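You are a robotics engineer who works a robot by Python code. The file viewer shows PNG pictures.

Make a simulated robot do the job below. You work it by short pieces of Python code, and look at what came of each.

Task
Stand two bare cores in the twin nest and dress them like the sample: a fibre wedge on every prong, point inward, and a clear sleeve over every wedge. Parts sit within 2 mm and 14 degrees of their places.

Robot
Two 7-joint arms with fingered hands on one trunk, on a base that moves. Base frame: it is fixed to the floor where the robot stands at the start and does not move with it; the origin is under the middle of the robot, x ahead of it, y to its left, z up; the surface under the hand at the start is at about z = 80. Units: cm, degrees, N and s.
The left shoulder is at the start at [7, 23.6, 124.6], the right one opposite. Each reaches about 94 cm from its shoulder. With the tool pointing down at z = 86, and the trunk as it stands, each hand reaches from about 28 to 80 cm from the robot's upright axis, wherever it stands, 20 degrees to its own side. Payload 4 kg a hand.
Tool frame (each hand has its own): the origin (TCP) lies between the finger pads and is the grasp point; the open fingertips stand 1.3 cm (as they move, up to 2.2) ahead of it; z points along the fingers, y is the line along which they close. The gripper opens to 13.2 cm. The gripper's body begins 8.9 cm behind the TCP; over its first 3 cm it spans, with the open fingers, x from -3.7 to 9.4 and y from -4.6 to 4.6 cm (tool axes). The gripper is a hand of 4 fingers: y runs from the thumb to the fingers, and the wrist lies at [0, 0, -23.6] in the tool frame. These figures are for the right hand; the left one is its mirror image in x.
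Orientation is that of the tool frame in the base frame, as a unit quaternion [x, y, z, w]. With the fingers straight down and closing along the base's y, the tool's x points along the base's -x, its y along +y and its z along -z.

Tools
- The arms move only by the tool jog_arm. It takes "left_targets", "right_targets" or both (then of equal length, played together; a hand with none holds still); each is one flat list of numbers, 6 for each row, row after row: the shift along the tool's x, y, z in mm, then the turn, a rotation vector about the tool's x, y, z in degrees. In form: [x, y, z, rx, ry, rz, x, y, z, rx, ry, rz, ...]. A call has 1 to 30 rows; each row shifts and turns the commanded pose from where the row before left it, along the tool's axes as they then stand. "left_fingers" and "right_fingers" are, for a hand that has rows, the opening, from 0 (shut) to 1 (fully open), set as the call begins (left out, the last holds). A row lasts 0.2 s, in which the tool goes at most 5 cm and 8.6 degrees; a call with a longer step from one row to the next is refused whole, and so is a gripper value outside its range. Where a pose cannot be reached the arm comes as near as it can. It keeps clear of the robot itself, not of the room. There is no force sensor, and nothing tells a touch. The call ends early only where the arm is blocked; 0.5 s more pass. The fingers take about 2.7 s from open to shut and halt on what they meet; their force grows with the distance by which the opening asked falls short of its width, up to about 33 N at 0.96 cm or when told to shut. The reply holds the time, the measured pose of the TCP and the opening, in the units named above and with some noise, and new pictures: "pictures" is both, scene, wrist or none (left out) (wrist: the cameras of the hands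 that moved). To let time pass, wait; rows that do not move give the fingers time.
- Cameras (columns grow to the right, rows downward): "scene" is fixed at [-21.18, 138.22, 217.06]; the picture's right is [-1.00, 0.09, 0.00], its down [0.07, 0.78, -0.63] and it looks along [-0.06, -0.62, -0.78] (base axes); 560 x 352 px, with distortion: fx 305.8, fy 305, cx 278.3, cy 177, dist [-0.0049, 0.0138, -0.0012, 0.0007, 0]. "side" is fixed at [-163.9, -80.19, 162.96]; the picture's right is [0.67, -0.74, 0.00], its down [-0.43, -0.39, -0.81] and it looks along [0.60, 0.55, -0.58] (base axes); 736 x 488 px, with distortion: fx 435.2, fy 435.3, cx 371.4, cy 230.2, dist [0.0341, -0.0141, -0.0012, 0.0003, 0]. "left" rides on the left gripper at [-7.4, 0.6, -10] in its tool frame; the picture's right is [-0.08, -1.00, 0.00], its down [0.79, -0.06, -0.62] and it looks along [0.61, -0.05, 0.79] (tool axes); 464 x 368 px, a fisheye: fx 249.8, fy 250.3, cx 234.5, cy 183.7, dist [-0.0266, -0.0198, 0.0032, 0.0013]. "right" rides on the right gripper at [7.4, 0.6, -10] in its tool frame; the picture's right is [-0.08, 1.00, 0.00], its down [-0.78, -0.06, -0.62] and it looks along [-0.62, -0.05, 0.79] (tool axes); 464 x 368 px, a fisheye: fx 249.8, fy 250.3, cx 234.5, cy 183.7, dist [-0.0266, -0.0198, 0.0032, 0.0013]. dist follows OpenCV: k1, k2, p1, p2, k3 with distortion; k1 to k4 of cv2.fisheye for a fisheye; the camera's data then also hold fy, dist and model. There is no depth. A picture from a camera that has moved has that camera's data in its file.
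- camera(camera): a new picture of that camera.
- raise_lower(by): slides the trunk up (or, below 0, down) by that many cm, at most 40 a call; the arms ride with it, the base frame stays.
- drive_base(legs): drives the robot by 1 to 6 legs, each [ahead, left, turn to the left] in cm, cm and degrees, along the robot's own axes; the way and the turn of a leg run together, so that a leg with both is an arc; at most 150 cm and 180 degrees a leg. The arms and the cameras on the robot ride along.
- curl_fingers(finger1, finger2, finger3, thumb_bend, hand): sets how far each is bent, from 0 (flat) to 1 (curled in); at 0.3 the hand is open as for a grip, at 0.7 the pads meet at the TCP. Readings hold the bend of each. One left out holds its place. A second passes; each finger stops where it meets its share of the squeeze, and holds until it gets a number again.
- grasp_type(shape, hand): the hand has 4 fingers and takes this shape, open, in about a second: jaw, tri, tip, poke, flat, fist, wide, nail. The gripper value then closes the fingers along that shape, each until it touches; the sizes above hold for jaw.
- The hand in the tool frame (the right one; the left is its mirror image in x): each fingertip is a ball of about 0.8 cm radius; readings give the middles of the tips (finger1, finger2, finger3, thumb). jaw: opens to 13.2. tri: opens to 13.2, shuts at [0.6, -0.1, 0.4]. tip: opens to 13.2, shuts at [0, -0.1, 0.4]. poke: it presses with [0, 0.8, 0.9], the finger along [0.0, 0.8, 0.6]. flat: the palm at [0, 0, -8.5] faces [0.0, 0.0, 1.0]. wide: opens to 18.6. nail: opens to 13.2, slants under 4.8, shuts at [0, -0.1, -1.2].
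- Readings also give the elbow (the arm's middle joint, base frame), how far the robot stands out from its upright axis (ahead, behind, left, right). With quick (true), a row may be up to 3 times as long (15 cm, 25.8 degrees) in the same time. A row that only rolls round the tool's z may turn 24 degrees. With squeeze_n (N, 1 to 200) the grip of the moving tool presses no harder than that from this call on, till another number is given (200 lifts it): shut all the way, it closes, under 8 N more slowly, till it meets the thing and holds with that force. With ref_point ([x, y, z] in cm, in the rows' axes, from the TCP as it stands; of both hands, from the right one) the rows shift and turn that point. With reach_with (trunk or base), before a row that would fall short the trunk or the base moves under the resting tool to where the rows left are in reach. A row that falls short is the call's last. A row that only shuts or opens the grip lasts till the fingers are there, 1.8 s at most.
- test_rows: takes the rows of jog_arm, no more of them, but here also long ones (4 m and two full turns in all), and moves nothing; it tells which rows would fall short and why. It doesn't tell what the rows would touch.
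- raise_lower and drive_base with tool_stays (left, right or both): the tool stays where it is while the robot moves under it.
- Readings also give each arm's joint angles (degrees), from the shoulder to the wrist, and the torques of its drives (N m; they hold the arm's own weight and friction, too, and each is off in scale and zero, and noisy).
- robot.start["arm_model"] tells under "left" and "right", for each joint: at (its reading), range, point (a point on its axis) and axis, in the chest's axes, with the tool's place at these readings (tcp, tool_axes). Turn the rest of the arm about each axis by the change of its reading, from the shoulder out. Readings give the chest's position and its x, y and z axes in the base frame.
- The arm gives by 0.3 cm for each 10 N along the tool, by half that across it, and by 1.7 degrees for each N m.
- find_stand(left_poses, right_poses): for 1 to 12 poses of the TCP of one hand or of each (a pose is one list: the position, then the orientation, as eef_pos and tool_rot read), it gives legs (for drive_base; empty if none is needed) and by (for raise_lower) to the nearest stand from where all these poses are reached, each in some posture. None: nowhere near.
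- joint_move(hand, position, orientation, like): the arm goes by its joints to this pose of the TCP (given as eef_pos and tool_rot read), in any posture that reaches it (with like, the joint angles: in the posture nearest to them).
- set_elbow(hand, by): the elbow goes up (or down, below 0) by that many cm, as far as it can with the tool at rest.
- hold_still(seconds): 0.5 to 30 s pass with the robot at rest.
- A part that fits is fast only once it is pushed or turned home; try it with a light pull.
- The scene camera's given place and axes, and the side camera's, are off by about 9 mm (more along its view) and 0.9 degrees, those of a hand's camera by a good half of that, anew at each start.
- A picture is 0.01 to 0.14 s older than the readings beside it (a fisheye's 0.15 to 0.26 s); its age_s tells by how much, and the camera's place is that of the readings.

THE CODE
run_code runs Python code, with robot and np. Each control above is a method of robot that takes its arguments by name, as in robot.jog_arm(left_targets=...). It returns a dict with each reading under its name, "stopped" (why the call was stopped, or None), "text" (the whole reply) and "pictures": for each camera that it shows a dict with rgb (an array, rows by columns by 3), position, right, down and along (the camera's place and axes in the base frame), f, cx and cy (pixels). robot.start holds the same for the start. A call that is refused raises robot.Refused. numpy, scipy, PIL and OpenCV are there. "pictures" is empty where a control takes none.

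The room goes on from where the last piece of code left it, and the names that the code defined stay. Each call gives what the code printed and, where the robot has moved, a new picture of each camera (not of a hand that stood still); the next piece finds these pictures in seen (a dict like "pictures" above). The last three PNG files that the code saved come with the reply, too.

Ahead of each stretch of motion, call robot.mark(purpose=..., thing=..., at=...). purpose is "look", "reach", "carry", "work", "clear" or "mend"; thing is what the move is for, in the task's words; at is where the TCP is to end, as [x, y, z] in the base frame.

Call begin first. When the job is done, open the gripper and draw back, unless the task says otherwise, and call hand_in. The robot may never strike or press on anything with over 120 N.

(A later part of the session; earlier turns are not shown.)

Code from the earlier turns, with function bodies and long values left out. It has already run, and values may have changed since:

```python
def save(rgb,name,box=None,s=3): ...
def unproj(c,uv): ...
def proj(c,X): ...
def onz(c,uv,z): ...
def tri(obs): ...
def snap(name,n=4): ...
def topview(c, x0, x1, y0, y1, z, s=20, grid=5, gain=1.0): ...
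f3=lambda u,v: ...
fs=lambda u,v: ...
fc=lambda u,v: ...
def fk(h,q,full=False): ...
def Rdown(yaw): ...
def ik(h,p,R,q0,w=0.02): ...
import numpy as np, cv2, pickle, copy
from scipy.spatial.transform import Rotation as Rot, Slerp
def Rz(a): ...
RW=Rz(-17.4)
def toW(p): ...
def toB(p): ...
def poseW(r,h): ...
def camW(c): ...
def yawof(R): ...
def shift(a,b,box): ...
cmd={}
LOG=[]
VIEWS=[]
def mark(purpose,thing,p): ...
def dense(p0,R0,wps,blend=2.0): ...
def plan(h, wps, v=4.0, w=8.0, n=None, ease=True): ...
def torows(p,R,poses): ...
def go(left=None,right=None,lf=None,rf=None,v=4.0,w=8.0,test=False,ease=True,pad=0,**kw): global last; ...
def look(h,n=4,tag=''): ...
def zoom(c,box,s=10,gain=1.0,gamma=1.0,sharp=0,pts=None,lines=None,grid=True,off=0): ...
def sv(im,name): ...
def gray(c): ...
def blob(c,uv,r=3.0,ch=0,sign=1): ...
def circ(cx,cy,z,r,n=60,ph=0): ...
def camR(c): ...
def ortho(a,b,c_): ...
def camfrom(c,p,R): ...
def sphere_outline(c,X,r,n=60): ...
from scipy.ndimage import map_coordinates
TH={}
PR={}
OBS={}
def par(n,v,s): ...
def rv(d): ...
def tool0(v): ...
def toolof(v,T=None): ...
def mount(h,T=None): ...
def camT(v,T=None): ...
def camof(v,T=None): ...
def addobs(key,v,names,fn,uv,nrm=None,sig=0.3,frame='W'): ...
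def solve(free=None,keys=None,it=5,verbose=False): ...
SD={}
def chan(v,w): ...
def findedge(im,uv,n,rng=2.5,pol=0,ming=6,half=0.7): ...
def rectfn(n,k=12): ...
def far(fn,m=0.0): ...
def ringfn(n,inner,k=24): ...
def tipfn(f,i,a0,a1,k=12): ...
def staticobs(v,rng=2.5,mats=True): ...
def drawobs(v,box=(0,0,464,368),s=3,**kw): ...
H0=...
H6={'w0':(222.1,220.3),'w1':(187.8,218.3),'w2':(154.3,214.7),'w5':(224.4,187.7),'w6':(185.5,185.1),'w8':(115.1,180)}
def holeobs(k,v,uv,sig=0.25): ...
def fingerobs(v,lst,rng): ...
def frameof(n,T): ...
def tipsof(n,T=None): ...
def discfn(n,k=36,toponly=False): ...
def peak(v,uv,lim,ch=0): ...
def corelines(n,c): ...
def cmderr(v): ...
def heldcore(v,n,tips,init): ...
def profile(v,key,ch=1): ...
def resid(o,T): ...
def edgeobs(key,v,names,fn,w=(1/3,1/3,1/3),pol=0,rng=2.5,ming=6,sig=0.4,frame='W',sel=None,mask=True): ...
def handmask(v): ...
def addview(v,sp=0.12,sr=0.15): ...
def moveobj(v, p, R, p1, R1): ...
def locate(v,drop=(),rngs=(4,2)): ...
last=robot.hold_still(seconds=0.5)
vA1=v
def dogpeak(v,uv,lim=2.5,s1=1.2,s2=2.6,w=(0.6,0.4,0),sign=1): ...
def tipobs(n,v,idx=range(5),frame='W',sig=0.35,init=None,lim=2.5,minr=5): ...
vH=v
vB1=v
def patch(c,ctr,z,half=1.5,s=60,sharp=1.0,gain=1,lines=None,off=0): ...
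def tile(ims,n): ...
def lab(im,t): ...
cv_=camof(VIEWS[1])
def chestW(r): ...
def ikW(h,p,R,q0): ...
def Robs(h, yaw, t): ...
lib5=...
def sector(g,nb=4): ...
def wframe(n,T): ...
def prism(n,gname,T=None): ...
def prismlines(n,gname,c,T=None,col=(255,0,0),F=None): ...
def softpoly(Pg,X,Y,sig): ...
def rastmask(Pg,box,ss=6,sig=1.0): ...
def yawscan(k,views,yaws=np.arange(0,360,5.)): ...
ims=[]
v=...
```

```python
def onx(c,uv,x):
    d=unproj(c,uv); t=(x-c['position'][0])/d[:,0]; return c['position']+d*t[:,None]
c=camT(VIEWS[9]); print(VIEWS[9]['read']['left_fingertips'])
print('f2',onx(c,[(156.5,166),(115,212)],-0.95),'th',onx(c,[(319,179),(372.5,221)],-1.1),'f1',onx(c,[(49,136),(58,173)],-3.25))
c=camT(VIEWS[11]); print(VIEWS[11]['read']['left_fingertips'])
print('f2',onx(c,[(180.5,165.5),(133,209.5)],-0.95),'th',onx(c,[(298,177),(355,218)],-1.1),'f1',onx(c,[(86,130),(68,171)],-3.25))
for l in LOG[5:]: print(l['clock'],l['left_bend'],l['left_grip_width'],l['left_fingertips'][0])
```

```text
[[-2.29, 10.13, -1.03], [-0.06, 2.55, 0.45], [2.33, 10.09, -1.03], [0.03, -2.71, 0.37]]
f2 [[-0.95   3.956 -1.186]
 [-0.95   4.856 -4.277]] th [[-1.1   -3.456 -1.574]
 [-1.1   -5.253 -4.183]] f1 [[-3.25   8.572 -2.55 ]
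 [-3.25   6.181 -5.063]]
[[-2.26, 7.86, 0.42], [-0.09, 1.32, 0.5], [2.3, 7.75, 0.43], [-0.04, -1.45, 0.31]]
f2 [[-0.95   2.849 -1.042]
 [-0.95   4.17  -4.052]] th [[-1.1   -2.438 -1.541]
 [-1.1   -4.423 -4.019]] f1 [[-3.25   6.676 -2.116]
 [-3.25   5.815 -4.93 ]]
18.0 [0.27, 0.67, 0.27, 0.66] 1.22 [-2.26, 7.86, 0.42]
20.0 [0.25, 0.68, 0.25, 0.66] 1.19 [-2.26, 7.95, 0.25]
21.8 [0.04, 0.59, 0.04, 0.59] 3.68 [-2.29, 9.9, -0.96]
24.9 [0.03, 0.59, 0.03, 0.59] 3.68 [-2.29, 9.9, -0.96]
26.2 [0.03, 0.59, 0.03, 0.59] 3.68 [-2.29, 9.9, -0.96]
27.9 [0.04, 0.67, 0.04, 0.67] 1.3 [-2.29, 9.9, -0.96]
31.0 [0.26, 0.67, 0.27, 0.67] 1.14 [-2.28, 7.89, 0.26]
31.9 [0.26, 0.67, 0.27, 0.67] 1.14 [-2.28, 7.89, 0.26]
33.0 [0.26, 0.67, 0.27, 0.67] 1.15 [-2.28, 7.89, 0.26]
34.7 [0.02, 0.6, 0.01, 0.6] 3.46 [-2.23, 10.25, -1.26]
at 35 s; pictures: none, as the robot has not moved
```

```python
def Rgrip(yaw,tilt=3.0):
    return Rdown(yaw)@rv([-tilt,0,0])
print('finger side z',Rgrip(0)@[0,10,0])
def wedge_grasp(k,side,depth=0.65):
    # side 'T': thumb on the point, 'F': finger on the point
    ap=TH[k][2]; psi=ap+90 if side=='T' else ap-90; psi=(psi+75)%360-75
    g=TH['wg']; mid=(g[0]-g[3])/2; R=Rgrip(psi)
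    c=np.r_[TH[k][:2]+mid*Rz(ap)[:2,0],TH['wz'][0]-depth]
    return c-R@[0,0,0.42],R,psi
p0,R0=cmd['left']; gp,gR,psi=wedge_grasp('w5','T'); e=np.array([-0.2,0.15,-0.1])
mark('reach','fibre wedge',gp)
go(left=[(p0+[0,0,3],R0,2.0),(p0+[1,3,4],R0,3),(gp-e+[0,-1.5,6],gR,4),(gp-e+[0,0,4],gR,2)],lf=0.21,pad=2)
v=look('left',6,tag='pre w5'); locate(v,['rL1','rR1']); print(cmderr(v)); vP=v
R=Robs('right',30,0); p=np.array([-1,-28,101.])
q,e_=ikW('right',p,R,[95,30,-118,110,-63,2,30]); print(q,e_)
q0=np.array(last['right_joint angles']); pc,Rc=chestW(last)
for u in np.linspace(0,1,6):
    a,b=fk('right',q0+(q-q0)*u); print((pc+Rc@a).round(1),(Rc@b)[:,2])
sv(drawobs(v),'a.png')
```

```text
finger side z [0.    9.986 0.523]
left t 36.8 at [ 4.88 17.91 88.49] yaw -4.9 err [-0.18  0.46  0.01] [ 0.39 -0.07  0.14] grip 2.75 q [107.3, 30.6, -123.3, 105.3, -65.8, 6.8, -112.7]
(array([-0.259,  0.292,  0.071]), array([ 0.299, -0.061, -0.022]))
[ 130.108   49.382 -127.402  120.904  -72.717   18.723   35.583] 1.4011515038516693e-05
[-13.4 -51.8 106.9] [ 0.002 -0.    -1.   ]
[-11.9 -46.1 100.6] [ 0.054  0.259 -0.964]
[ -8.2 -36.8  97.4] [ 0.032  0.427 -0.904]
[ -5.3 -28.4  97.2] [-0.041  0.443 -0.896]
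[ -3.5 -24.7  98.2] [-0.072  0.288 -0.955]
[ -1. -28. 101.] [-0. -0. -1.]
at 37 s; pictures: scene, left, side, a.png
```

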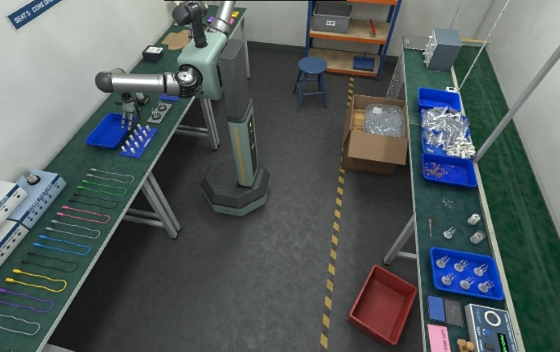

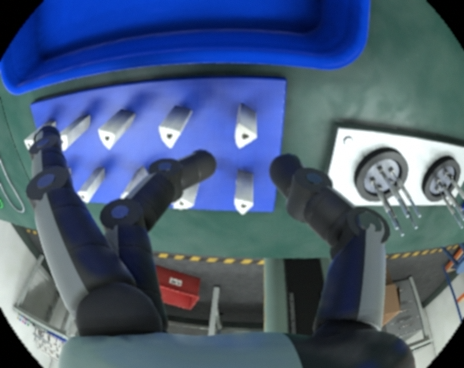

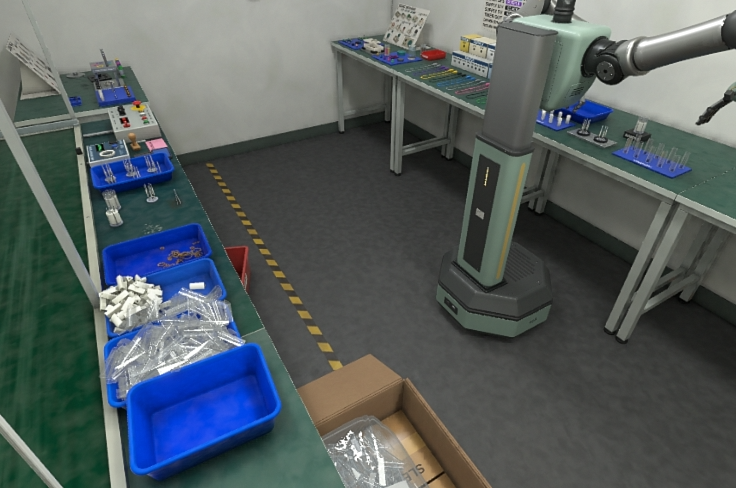

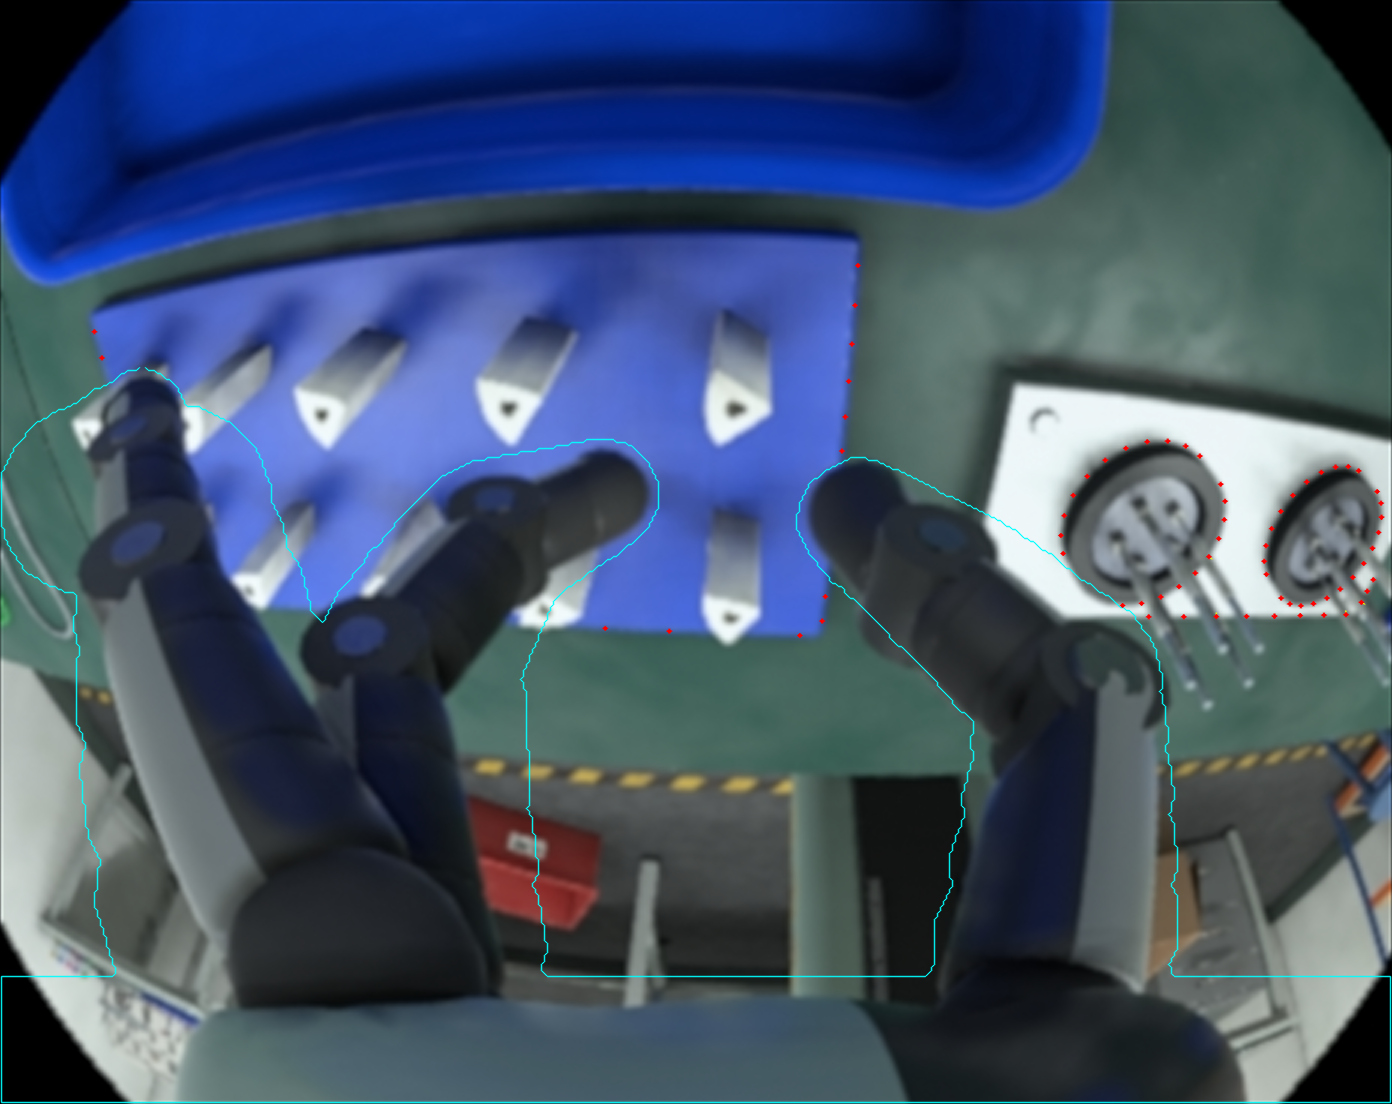

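```python
v=vP; c=camof(v)
sv(tile([patch(c,TH[k],TH['wz'][0],1.2,180,sharp=1.5) for k in('w7','w6','w5','w0')],2),'a.png')
sv(zoom(v,(150,95,270,160),11,sharp=1.5),'b.png')
sv(zoom(vA1,(205,95,280,200),12,sharp=2,gain=1.5),'c.png')
```

```text
at 37 s; pictures: a.png, b.png, c.png
```

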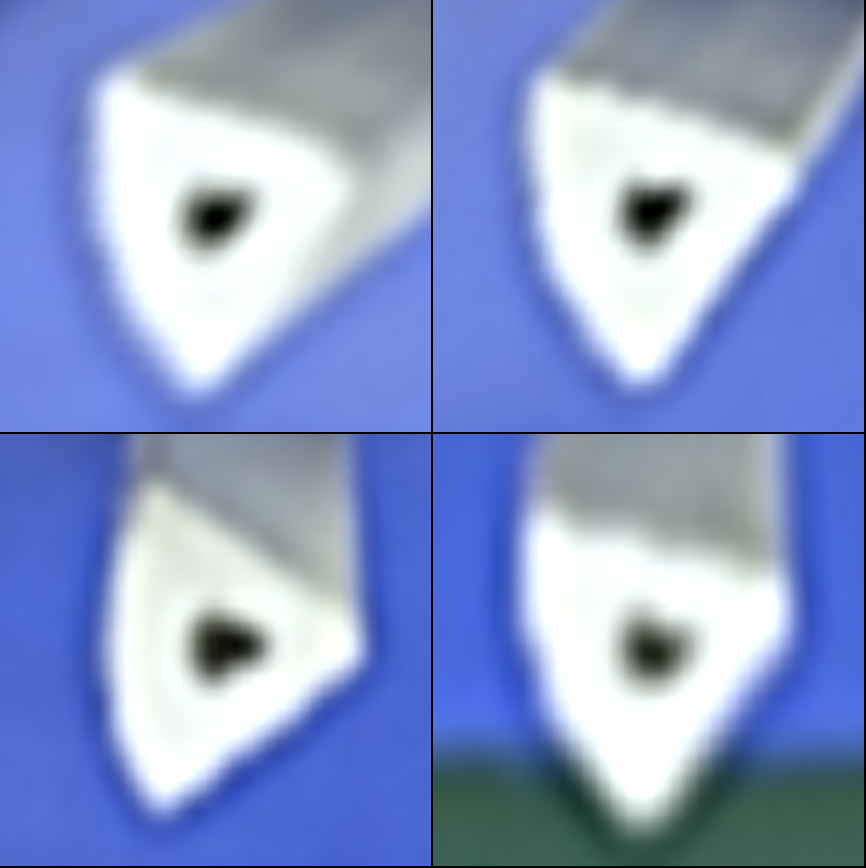

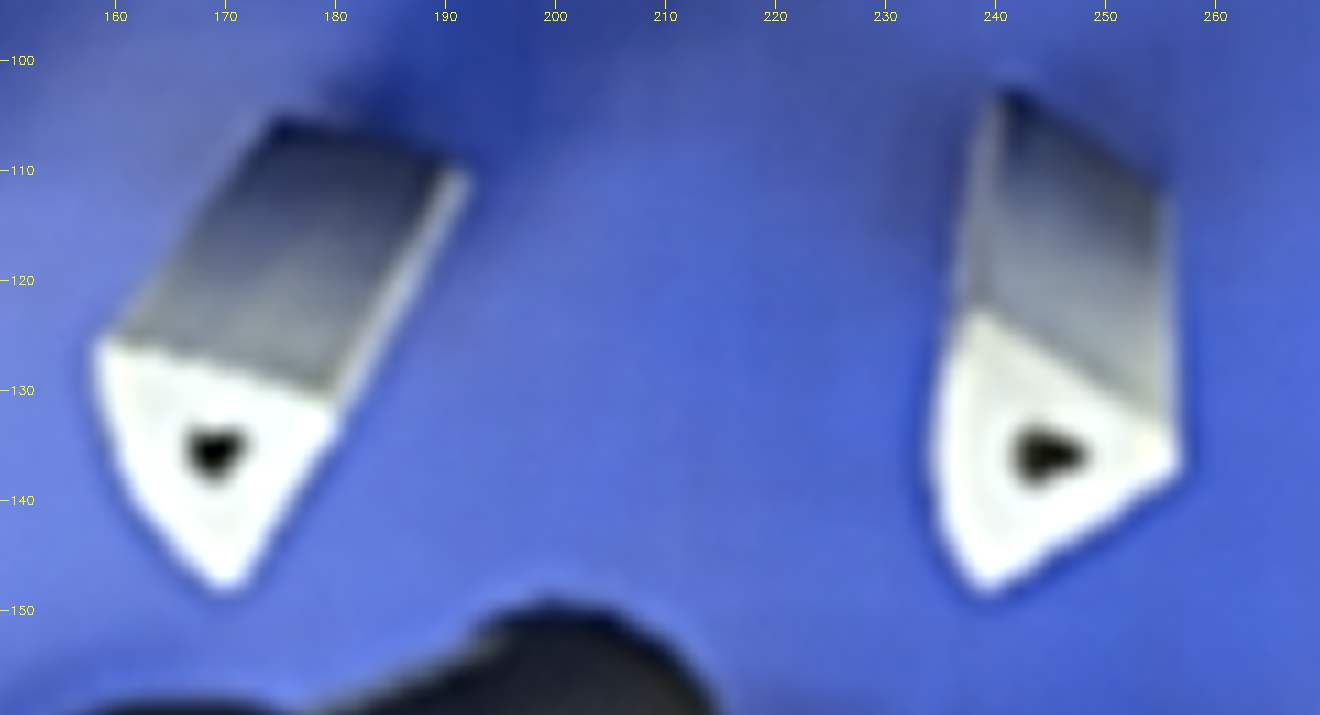

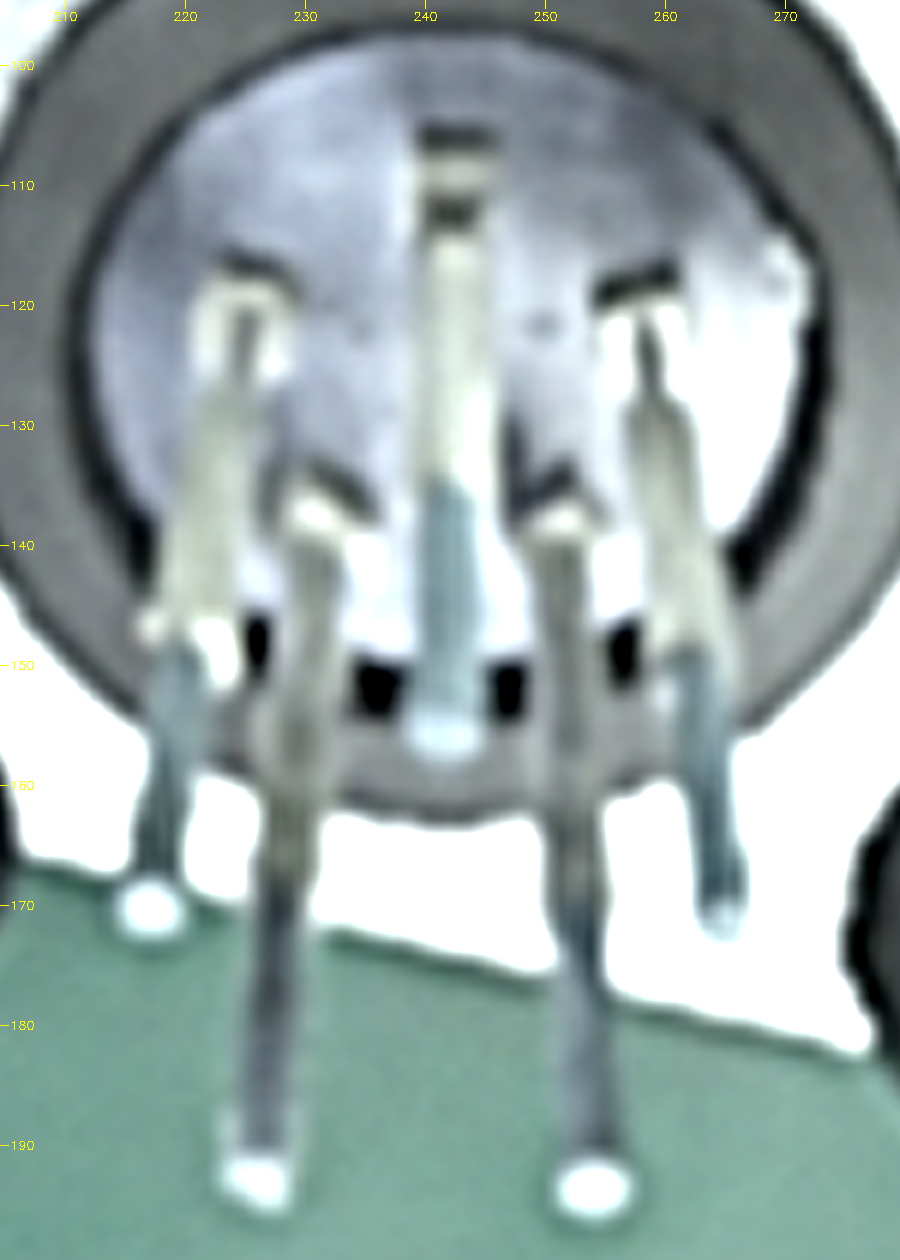

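```python
R=Robs('right',40,5); p=np.array([-1.5,-26,99.])
q,e_=ikW('right',p,R,[95,30,-118,110,-63,2,30]); print(q,e_)
mark('look','prongs and clear sleeves',p)
last=robot.joint_move(hand='right',position=[float(x) for x in toB(p)],orientation=[float(x) for x in Rot.from_matrix(RW@R).as_quat()],like=[float(x) for x in q])
print(last['stopped'],last['right_joint angles'],poseW(last,'right'),last['clock'])
cmd['right']=(p,R)
last=robot.hold_still(seconds=0.5)
v=look('right',8,tag='over sleeves'); locate(v,['rL1','rR1'],rngs=(5,3,2)); print(cmderr(v),TH['v%d'%v['id']]); vS=v
sv(drawobs(v,gain=1.4),'a.png')
```

```text
[ 124.201   53.447 -121.898  125.541  -71.232   11.594   28.851] 1.6250428124843454e-05
None [125.7, 53.2, -123.6, 126.3, -70.1, 11.8, 29.5] (array([ -1.577, -26.001,  98.93 ]), array([[-0.764, -0.642,  0.066],
       [-0.639,  0.767,  0.059],
       [-0.088,  0.003, -0.996]])) 41.8
(array([-0.029, -0.059, -0.045]), array([ 0.097,  0.251, -0.038])) [-0.16  -0.115  0.004 -0.12   0.076 -0.014]
at 42 s; pictures: scene, right, side, a.png
```

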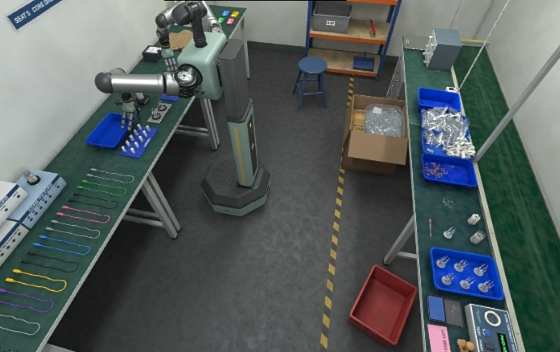

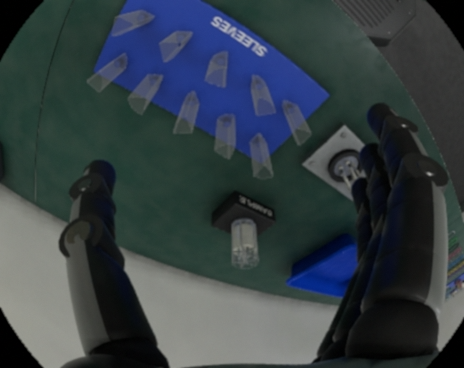

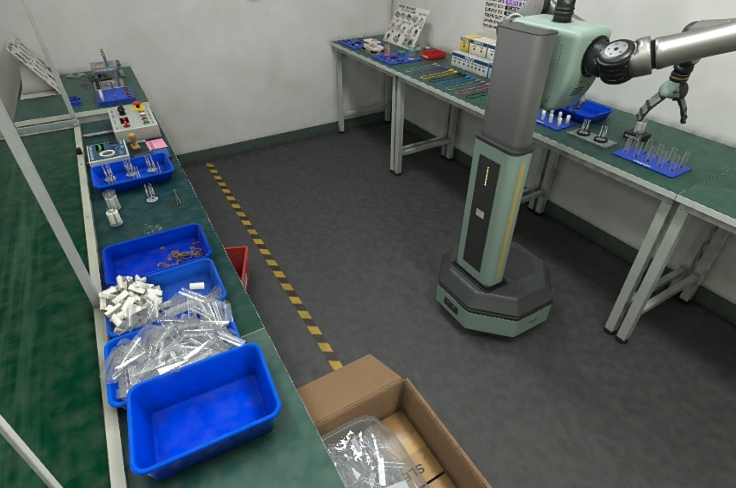

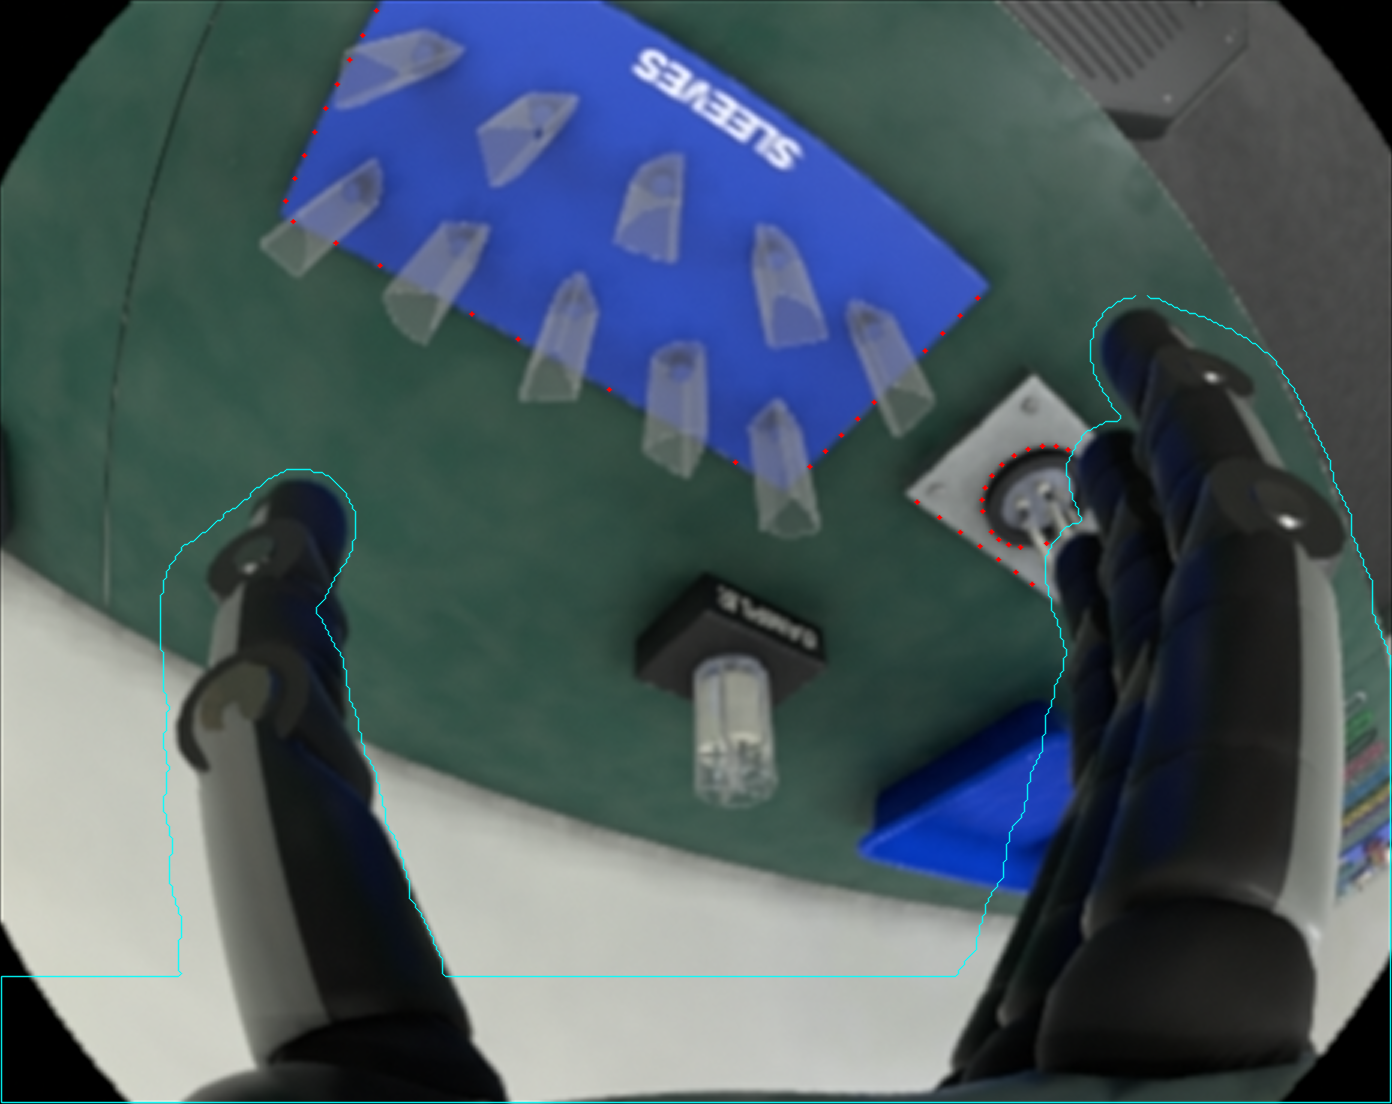

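```python
lib6=r'''
def findedge3(v,uv,n,rng,half=0.7):
    # colour edge: strongest colour step along the normal
    s=np.arange(-rng-1,rng+1.01,0.125); t=np.stack([-n[:,1],n[:,0]],1); G=0; PRF=[]
    for ch in range(3):
        pr=0
        for a in(-half,0,half):
            q=uv[:,None]+n[:,None]*s[None,:,None]+a*t[:,None]
            pr=pr+map_coordinates(v['rgbf'][...,ch],[q[...,1],q[...,0]],order=3,mode='nearest',prefilter=False)/3
        G=G+(pr[:,8:]-pr[:,:-8])**2/3
    g=np.sqrt(G); sg=s[4:-4]
    lm=np.zeros_like(g,bool); lm[:,2:-2]=(g[:,2:-2]>=g[:,1:-3])&(g[:,2:-2]>=g[:,3:-1])
    sc=np.where(lm,g*np.exp(-0.5*(sg/(0.7*rng))**2),-1); k=sc.argmax(1); i=np.arange(len(k)); ok=sc[i,k]>0; k=np.clip(k,2,len(sg)-3)
    a,b,c_=g[i,k-2],g[i,k],g[i,k+2]; off=sg[k]+np.clip(0.25*0.5*(a-c_)/np.minimum(a-2*b+c_,-1e-6),-.2,.2)
    ok&=(uv[:,0]>3)&(uv[:,0]<460)&(uv[:,1]>3)&(uv[:,1]<364)&(np.hypot(uv[:,0]-234.5,uv[:,1]-183.7)<258)
    return uv+n*off[:,None],ok,b
def segobs(key,v,names,verts,segs,rng=2.0,ming=6,sig=0.4,frame='W',mask=None,step=2.0,end=2.0):
    # verts(T)->array of vertices; segs: list of (i,j)
    c=camof(v) if frame=='W' else camT(v); V=verts(TH); I=[];J=[];U=[]
    for i,j in segs:
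        L=np.linalg.norm(np.diff(proj(c,V[[i,j]]),axis=0)); e=min(end,0.45*L); k=max(1,int((L-2*e)/step)+1)
        u=np.linspace(e/L,1-e/L,k) if k>1 else [0.5]
        I+=[i]*k; J+=[j]*k; U+=list(u)
    I,J,U=np.array(I),np.array(J),np.array(U)[:,None]
    X=V[I]*(1-U)+V[J]*U; uv=proj(c,X); t=proj(c,X+0.01*(V[J]-V[I]))-uv; t/=np.linalg.norm(t,axis=1,keepdims=True)+1e-12; n=np.stack([-t[:,1],t[:,0]],1)
    q,ok,b=findedge3(v,uv,n,rng); ok&=b>ming
    if mask is not None: ok&=~mask(X,uv,c)
    I,J,U=I[ok],J[ok],U[ok]
    def fn(T,c):
        V=verts(T); return V[I]*(1-U)+V[J]*U
    addobs(key,v,list(names)+['eb'],fn,q[ok],n[ok],sig,frame)
    if ok.any():
        im=gray(v); a,b=[map_coordinates(im,(q+s*n)[ok].T[::-1],order=1,mode='nearest') for s in(2,-2)]
        OBS[(v['id'],key)]['pol']=2*(a-b)/(a+b+1)
    return ok.sum()
def vis_segs(B,Tp,c,bottom=True,top=True):
    cp=c['position']; ax=Tp[0]-B[0]; n=len(B); fv=[]
    for i in range(n):
        j=(i+1)%n; nr=np.cross(B[j]-B[i],ax); nr/=np.linalg.norm(nr); d=cp-(B[i]+B[j]+Tp[i]+Tp[j])/4
        fv.append(nr@d/np.linalg.norm(d))
    fv=np.array(fv); segs=[]; tv=(cp-Tp.mean(0))@ax>0
    for i in range(n):
        j=(i+1)%n
        if top and (fv[i]>0.25 or (tv and fv[i]<0.0)): segs.append((n+i,n+j))
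        if bottom and fv[i]>0.2: segs.append((i,j))
        a,b=fv[i-1],fv[i]
        if a*b<0 or (i in(0,1,n-1) and min(a,b)>0.3): segs.append((i,n+i))
    return segs
def hm_mask(v):
    def f(X,uv,c):
        m=handmask(v); ii=np.clip(np.round(uv).astype(int),0,[463,367]); return m[ii[:,1],ii[:,0]]
    return f
def wedgeobs(k,v,rng=2.0,bottom=True,hole=True):
    c=camof(v); B,Tp=prism(k,'wg'); nm=[k,'wg']+(['wz'] if len(TH[k])==3 else [])
    n=segobs(k+'e',v,nm,lambda T:np.vstack(prism(k,'wg',T)),vis_segs(B,Tp,c,bottom),rng,mask=hm_mask(v))
    if hole:
        def hf(T,c):
            p,R=wframe(k,T); return (p+R@[T['ho'][0],0,T['wg'][4]])[None]
        uv=proj(c,hf(TH,c))[0]
        if 8<uv[0]<455 and 8<uv[1]<320 and not handmask(v)[int(uv[1]),int(uv[0])]:
            D=np.linalg.norm(hf(TH,c)[0]-c['position']); s1=max(1.2,250/D*0.11)
            q,z,ok=dogpeak(v,uv,rng,s1,2*s1,sign=-1)
            if ok and z>3: addobs(k+'h',v,nm+['ho'],hf,[q],None,0.2)
    return n
par('ho',[0.0],0.001)
'''
exec(lib6)
for k in range(10): PR['w%d'%k][1][2]=20
for rng in(3,2,1.5):
    for k in('w5','w6','w7','w0'): wedgeobs(k,vP,rng)
    for vv in(VIEWS[18],vB1):
        for k in('w5','w6'): wedgeobs(k,vv,rng)
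    tipobs('nL',vP,idx=[0,1,2,3,4])
    solve(['w5','w6','w7','w0','wg','wz','v%d'%vP['id']])
for k in [k for k in OBS if k[1] in('hAd','hBd','hAt','hBt')]: OBS.pop(k)
solve()
for n in('wg','wz','w5','w6','w7','w0','mleft','mright','eb','matW','plate','cg','nL','nR'): print(n,TH[n],SD[n])
print(cmderr(vP))
sv(drawobs(vP,(90,95,270,225),8,sharp=1),'a.png')
```

```text
wg [0.869 0.353 0.916 0.639 4.048] [0.01  0.01  0.004 0.01  0.019]
wz [84.675] [0.057]
w5 [  4.907  17.676 269.039] [0.05  0.048 0.517]
w6 [  4.926  22.643 287.489] [0.054 0.052 0.38 ]
w7 [  4.943  27.65  284.981] [0.058 0.059 0.92 ]
w0 [ -1.079  17.722 291.862] [0.055 0.048 0.933]
mleft [ 0.052  0.241 -0.285 -0.175  0.07   0.017] [0.035 0.034 0.039 0.055 0.072 0.086]
mright [-0.615 -0.165  0.463 -0.379 -0.5   -0.131] [0.042 0.046 0.041 0.123 0.143 0.1  ]
eb [0.362] [0.03]
matW [ 1.138 27.644 80.645  6.681 12.931 -0.081] [0.061 0.059 0.068 0.017 0.031 0.099]
plate [ 0.107  0.168 81.121  4.157  9.897 -0.12 ] [0.049 0.044 0.057 0.012 0.017 0.099]
cg [1.979 0.38  1.149 6.733] [0.008 0.081 0.004 0.08 ]
nL [ 0.035  4.696 81.152 -0.     0.001 34.311] [0.052 0.045 0.088 0.05  0.05  0.449]
nR [ 0.127 -4.313 81.181  0.003  0.002 13.375] [0.051 0.047 0.087 0.05  0.05  0.319]
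(array([-0.232,  0.3  ,  0.137]), array([0.206, 0.009, 0.048]))
at 42 s; pictures: a.png
```

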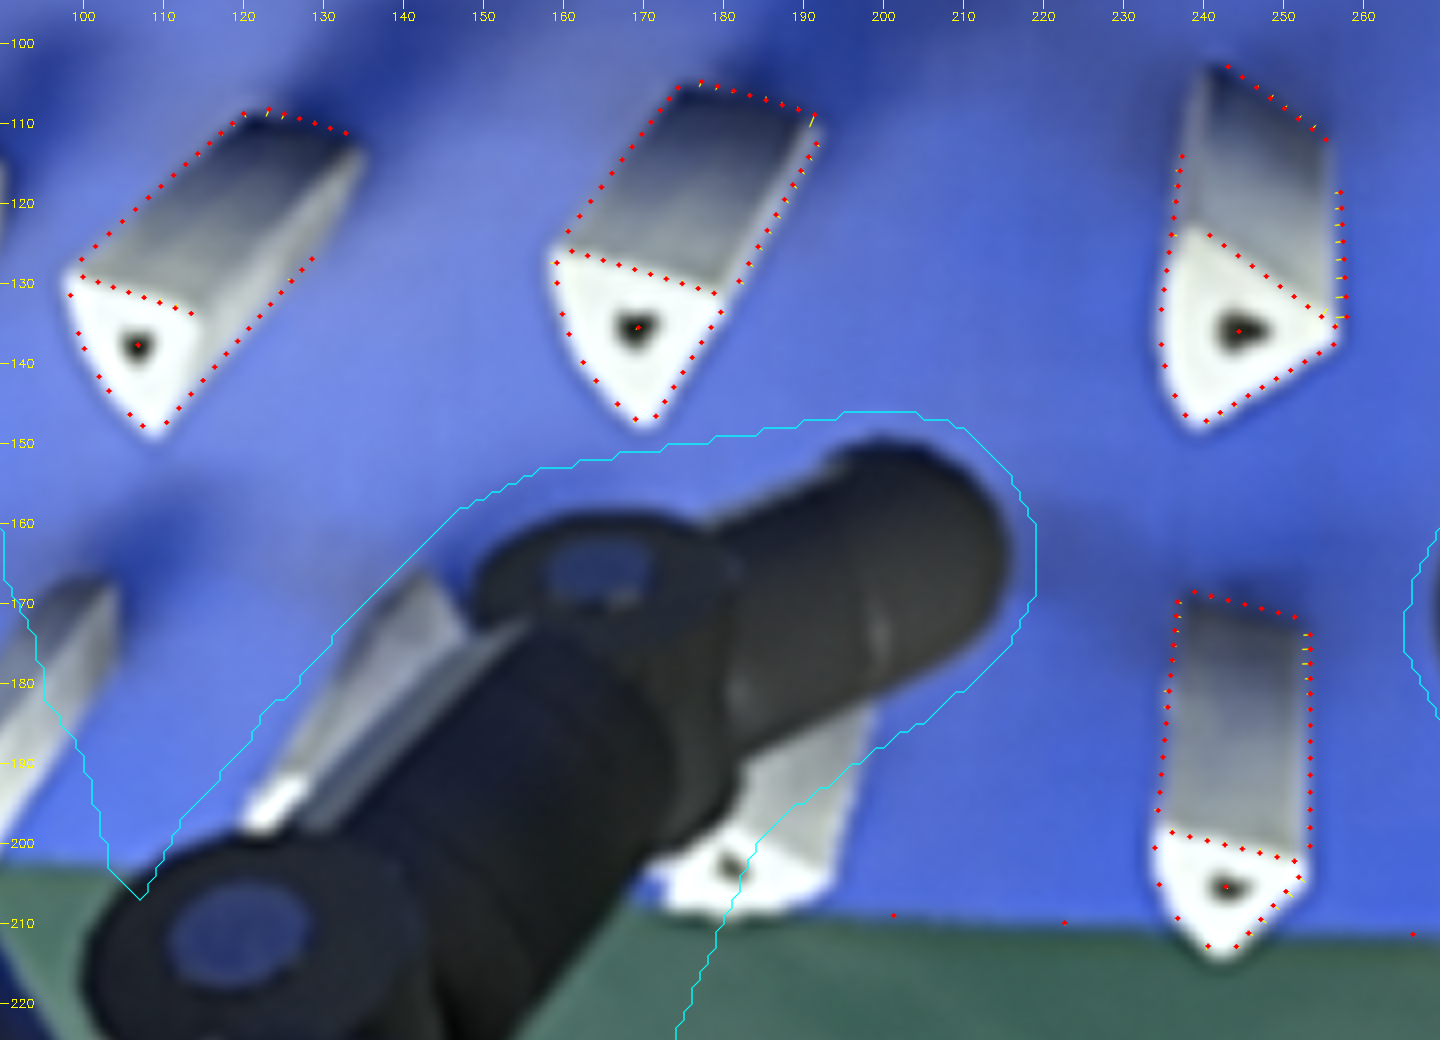

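```python
def sector(g,nb=4):
    a,b,w,bk=g[:4]; aw=g[5]; h=bk-b; Rr=(w*w+h*h)/(2*h); t=np.linspace(1,-1,nb+1)*np.arcsin(w/Rr)
    return np.vstack([[a,-aw],[a,aw],np.stack([Rr-bk-Rr*np.cos(t),Rr*np.sin(t)],1)])
def prism(n,gname,T=None):
    T=T or TH; p,R=wframe(n,T); g=T[gname]; V=np.c_[sector(g),np.zeros(7)]
    return p+V@R.T,p+(V+[0,0,g[4]])@R.T
def prismlines(n,gname,c,T=None,col=(255,0,0),F=None):
    B,Tp=prism(n,gname,T)
    if F is not None: B,Tp=F(B),F(Tp)
    L=[proj(c,np.vstack([X,X[:1]])) for X in(B,Tp)]+[proj(c,np.linspace(B[i],Tp[i],6)) for i in(0,1,2,6)]
    return [(l,col) for l in L]
def vis_segs(B,Tp,c,bottom=True,top=True):
    cp=c['position']; ax=Tp[0]-B[0]; n=len(B); fv=[]
    for i in range(n):
        j=(i+1)%n; nr=np.cross(B[j]-B[i],ax); nr/=np.linalg.norm(nr); d=cp-(B[i]+B[j])/2; d=d-ax*(d@ax)/(ax@ax)
        fv.append(nr@d/np.linalg.norm(d))
    fv=np.array(fv); segs=[]; tv=(cp-Tp.mean(0))@ax>0
    for i in range(n):
        j=(i+1)%n
        if i>0:
            if top and (fv[i]>0.4 or (tv and fv[i]<0.0)): segs.append((n+i,n+j))
            if bottom and fv[i]>0.4: segs.append((i,j))
        a,b=fv[i-1],fv[i]
        if a*b<0 or (i in(2,n-1) and min(a,b)>0.4): segs.append((i,n+i))
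    return segs
par('wg',[0.78,0.353,0.916,0.639,4.02,0.08],[.1,.1,.1,.1,.1,.05]); par('ho',[0],0.1)
par('wgrid',[-1.07,17.66,-0.1],[1,1,1])
def gridpos(k,T,n='wgrid',sg=1): return T[n][:2]+Rz(T[n][2])[:2,:2]@[6*(k//5),5*sg*(k%5)]
for k in range(10):
    OBS[(-1,'g%d'%k)]=dict(names=['w%d'%k,'wgrid'],raw=(lambda T,k=k:T['w%d'%k][:2]-gridpos(k,T)),sig=0.02)
for vv,H in((VIEWS[0],H0),(VIEWS[6],H6),(VIEWS[8],['w0','w1','w5','w6'])):
    for k in H: OBS.pop((vv['id'],k+'h'),None)
for rng in(2,1.5):
    for k in range(9): wedgeobs('w%d'%k,VIEWS[0],rng)
    for k in H6: wedgeobs(k,VIEWS[6],rng)
    for k in range(10): wedgeobs('w%d'%k,vP,rng)
    for vv in(VIEWS[18],vB1):
        for k in('w5','w6','w1'): wedgeobs(k,vv,rng)
    solve()
for n in['wg','wz','ho','wgrid','mleft','eb','matW']+['w%d'%k for k in range(10)]: print(n,TH[n],SD[n],(TH[n][:2]-gridpos(int(n[1]),TH)) if len(n)==2 and n[1].isdigit() else '')
print(cmderr(vP))
sv(drawobs(vP,(10,95,270,225),5,sharp=1),'a.png')
```

```text
wg [0.731 0.393 0.915 0.661 3.981 0.146] [0.012 0.011 0.003 0.011 0.016 0.01 ] 
wz [84.669] [0.053] 
ho [-0.027] [0.012] 
wgrid [-1.086 17.669 -0.178] [0.051 0.049 0.106] 
mleft [ 0.043  0.237 -0.28  -0.19   0.117  0.023] [0.035 0.034 0.039 0.054 0.069 0.085] 
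eb [0.37] [0.028] 
matW [ 1.132 27.664 80.633  6.69  12.949 -0.087] [0.059 0.05  0.061 0.014 0.021 0.098] 
w0 [ -1.077  17.681 291.09 ] [0.051 0.047 0.843] [0.009 0.012]
w1 [-1.074 22.658 14.432] [0.055 0.047 1.153] [-0.004 -0.011]
w2 [-1.057 27.675 96.091] [0.059 0.051 3.125] [-0.002  0.006]
w3 [ -1.031  32.682 199.221] [0.062 0.052 1.052] [0.009 0.013]
w4 [ -1.025  37.671 200.18 ] [0.069 0.053 2.889] [-0.001  0.002]
w5 [  4.911  17.652 269.17 ] [0.049 0.046 0.528] [-0.003  0.002]
w6 [  4.934  22.642 287.132] [0.052 0.048 0.587] [ 0.005 -0.008]
w7 [  4.946  27.64  285.347] [0.057 0.05  0.866] [ 0.001 -0.01 ]
w8 [ 4.956 32.64  58.678] [0.062 0.051 1.814] [-0.005 -0.01 ]
w9 [  4.952  37.655 174.851] [0.076 0.052 5.239] [-0.024  0.004]
(array([-0.217,  0.302,  0.136]), array([0.213, 0.08 , 0.053]))
at 42 s; pictures: a.png
```

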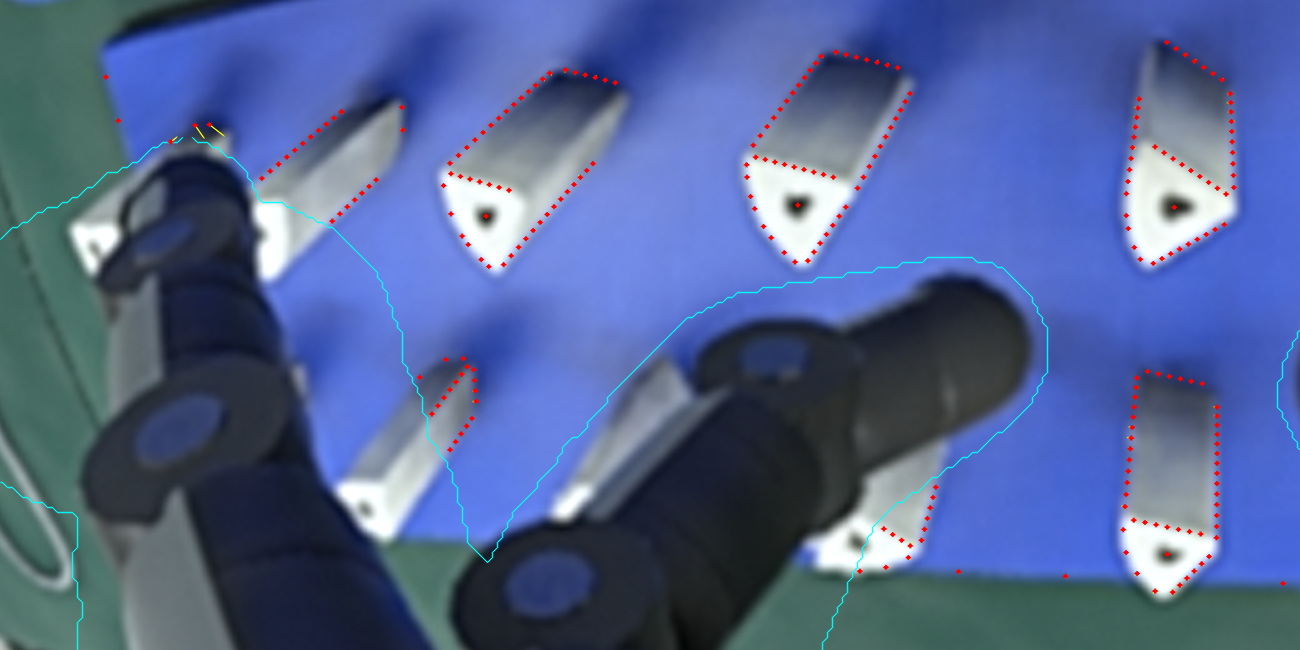

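```python
for k in [k for k in OBS if k[1]=='w9e']: OBS.pop(k)
Ro=Robs('right',62,22); po=np.array([-11.3,-22.6,96.6])-Ro@mount('right')[0]
print(po,[(po+Ro@f).round(1) for f in last['right_fingertips']],ikW('right',po,Ro,last['right_joint angles']))
gp,gR,psi=wedge_grasp('w5','T'); e,er=cmderr(vP)
trr=[(po+[0.5,-2,3.5],Robs('right',58,18)),(po,Ro,2)]
print(go(right=trr,test=True)[:200])
mark('reach','fibre wedge',gp)
go(left=[(gp-e+[0,0,2],gR),(gp-e,gR)],right=trr,pad=2)
v=look('left',4,tag='at w5'); addview(v)
for rng in(3,1.5):
    staticobs(v,rng); [OBS.pop((v['id'],k),None) for k in('rL1','rR1')]
    for k in('w5','w6','w7','w0'): wedgeobs(k,v,rng)
    solve(['v%d'%v['id']])
p,R=toolof(v); print('off in tool',(gp-p)@R,cmderr(v)); vG=v
vO=look('right',8,tag='observer'); locate(vO,['rL1','rR1'],rngs=(5,3,2)); print(cmderr(vO))
sv(drawobs(v,(90,75,330,255),5,sharp=1),'a.png'); sv(drawobs(vO,gain=1.3),'b.png')
```

```text
[ -6.286 -14.094  90.299] [array([-13.8, -12.4,  88.9]), array([-12.7, -10.4,  89.8]), array([-11.8,  -8.7,  90.7]), array([  0.4, -17.5,  89.9])] (array([  88.376,   57.06 , -100.58 ,  136.126,  -60.384,  -14.549,   11.558]), np.float64(2.7954517766499604e-05))
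every row is in reach
right fingertips at the last pose, as now bent (base frame): [[26.2, -37.6, 89.0], [27.7, -36.2, 89.8], [29.3, -34.7, 90.7], [38.2, -46.8, 89.9]]
left t 44.5 at [ 5.05 17.44 84.24] yaw -0.7 err [-0.08  0.14 -0.06] [0.1  0.26 0.16] grip 2.75 q [101.8, 29.5, -123.2, 102.0, -64.1, 3.6, -109.8]
right t 44.5 at [ -6.28 -13.91  90.12] yaw 61.9 err [ 0.01  0.18 -0.18] [-0.06  0.2  -0.06] grip 13.2 q [108.8, 51.7, -124.7, 137.6, -46.8, -12.8, 15.2]
off in tool [ 0.014  0.118 -0.186] (array([-0.204,  0.194, -0.056]), array([-0.025,  0.053,  0.101]))
(array([-0.167,  0.072, -0.173]), array([0.007, 0.224, 0.058]))
at 45 s; pictures: scene, right, left, side, a.png, b.png
```

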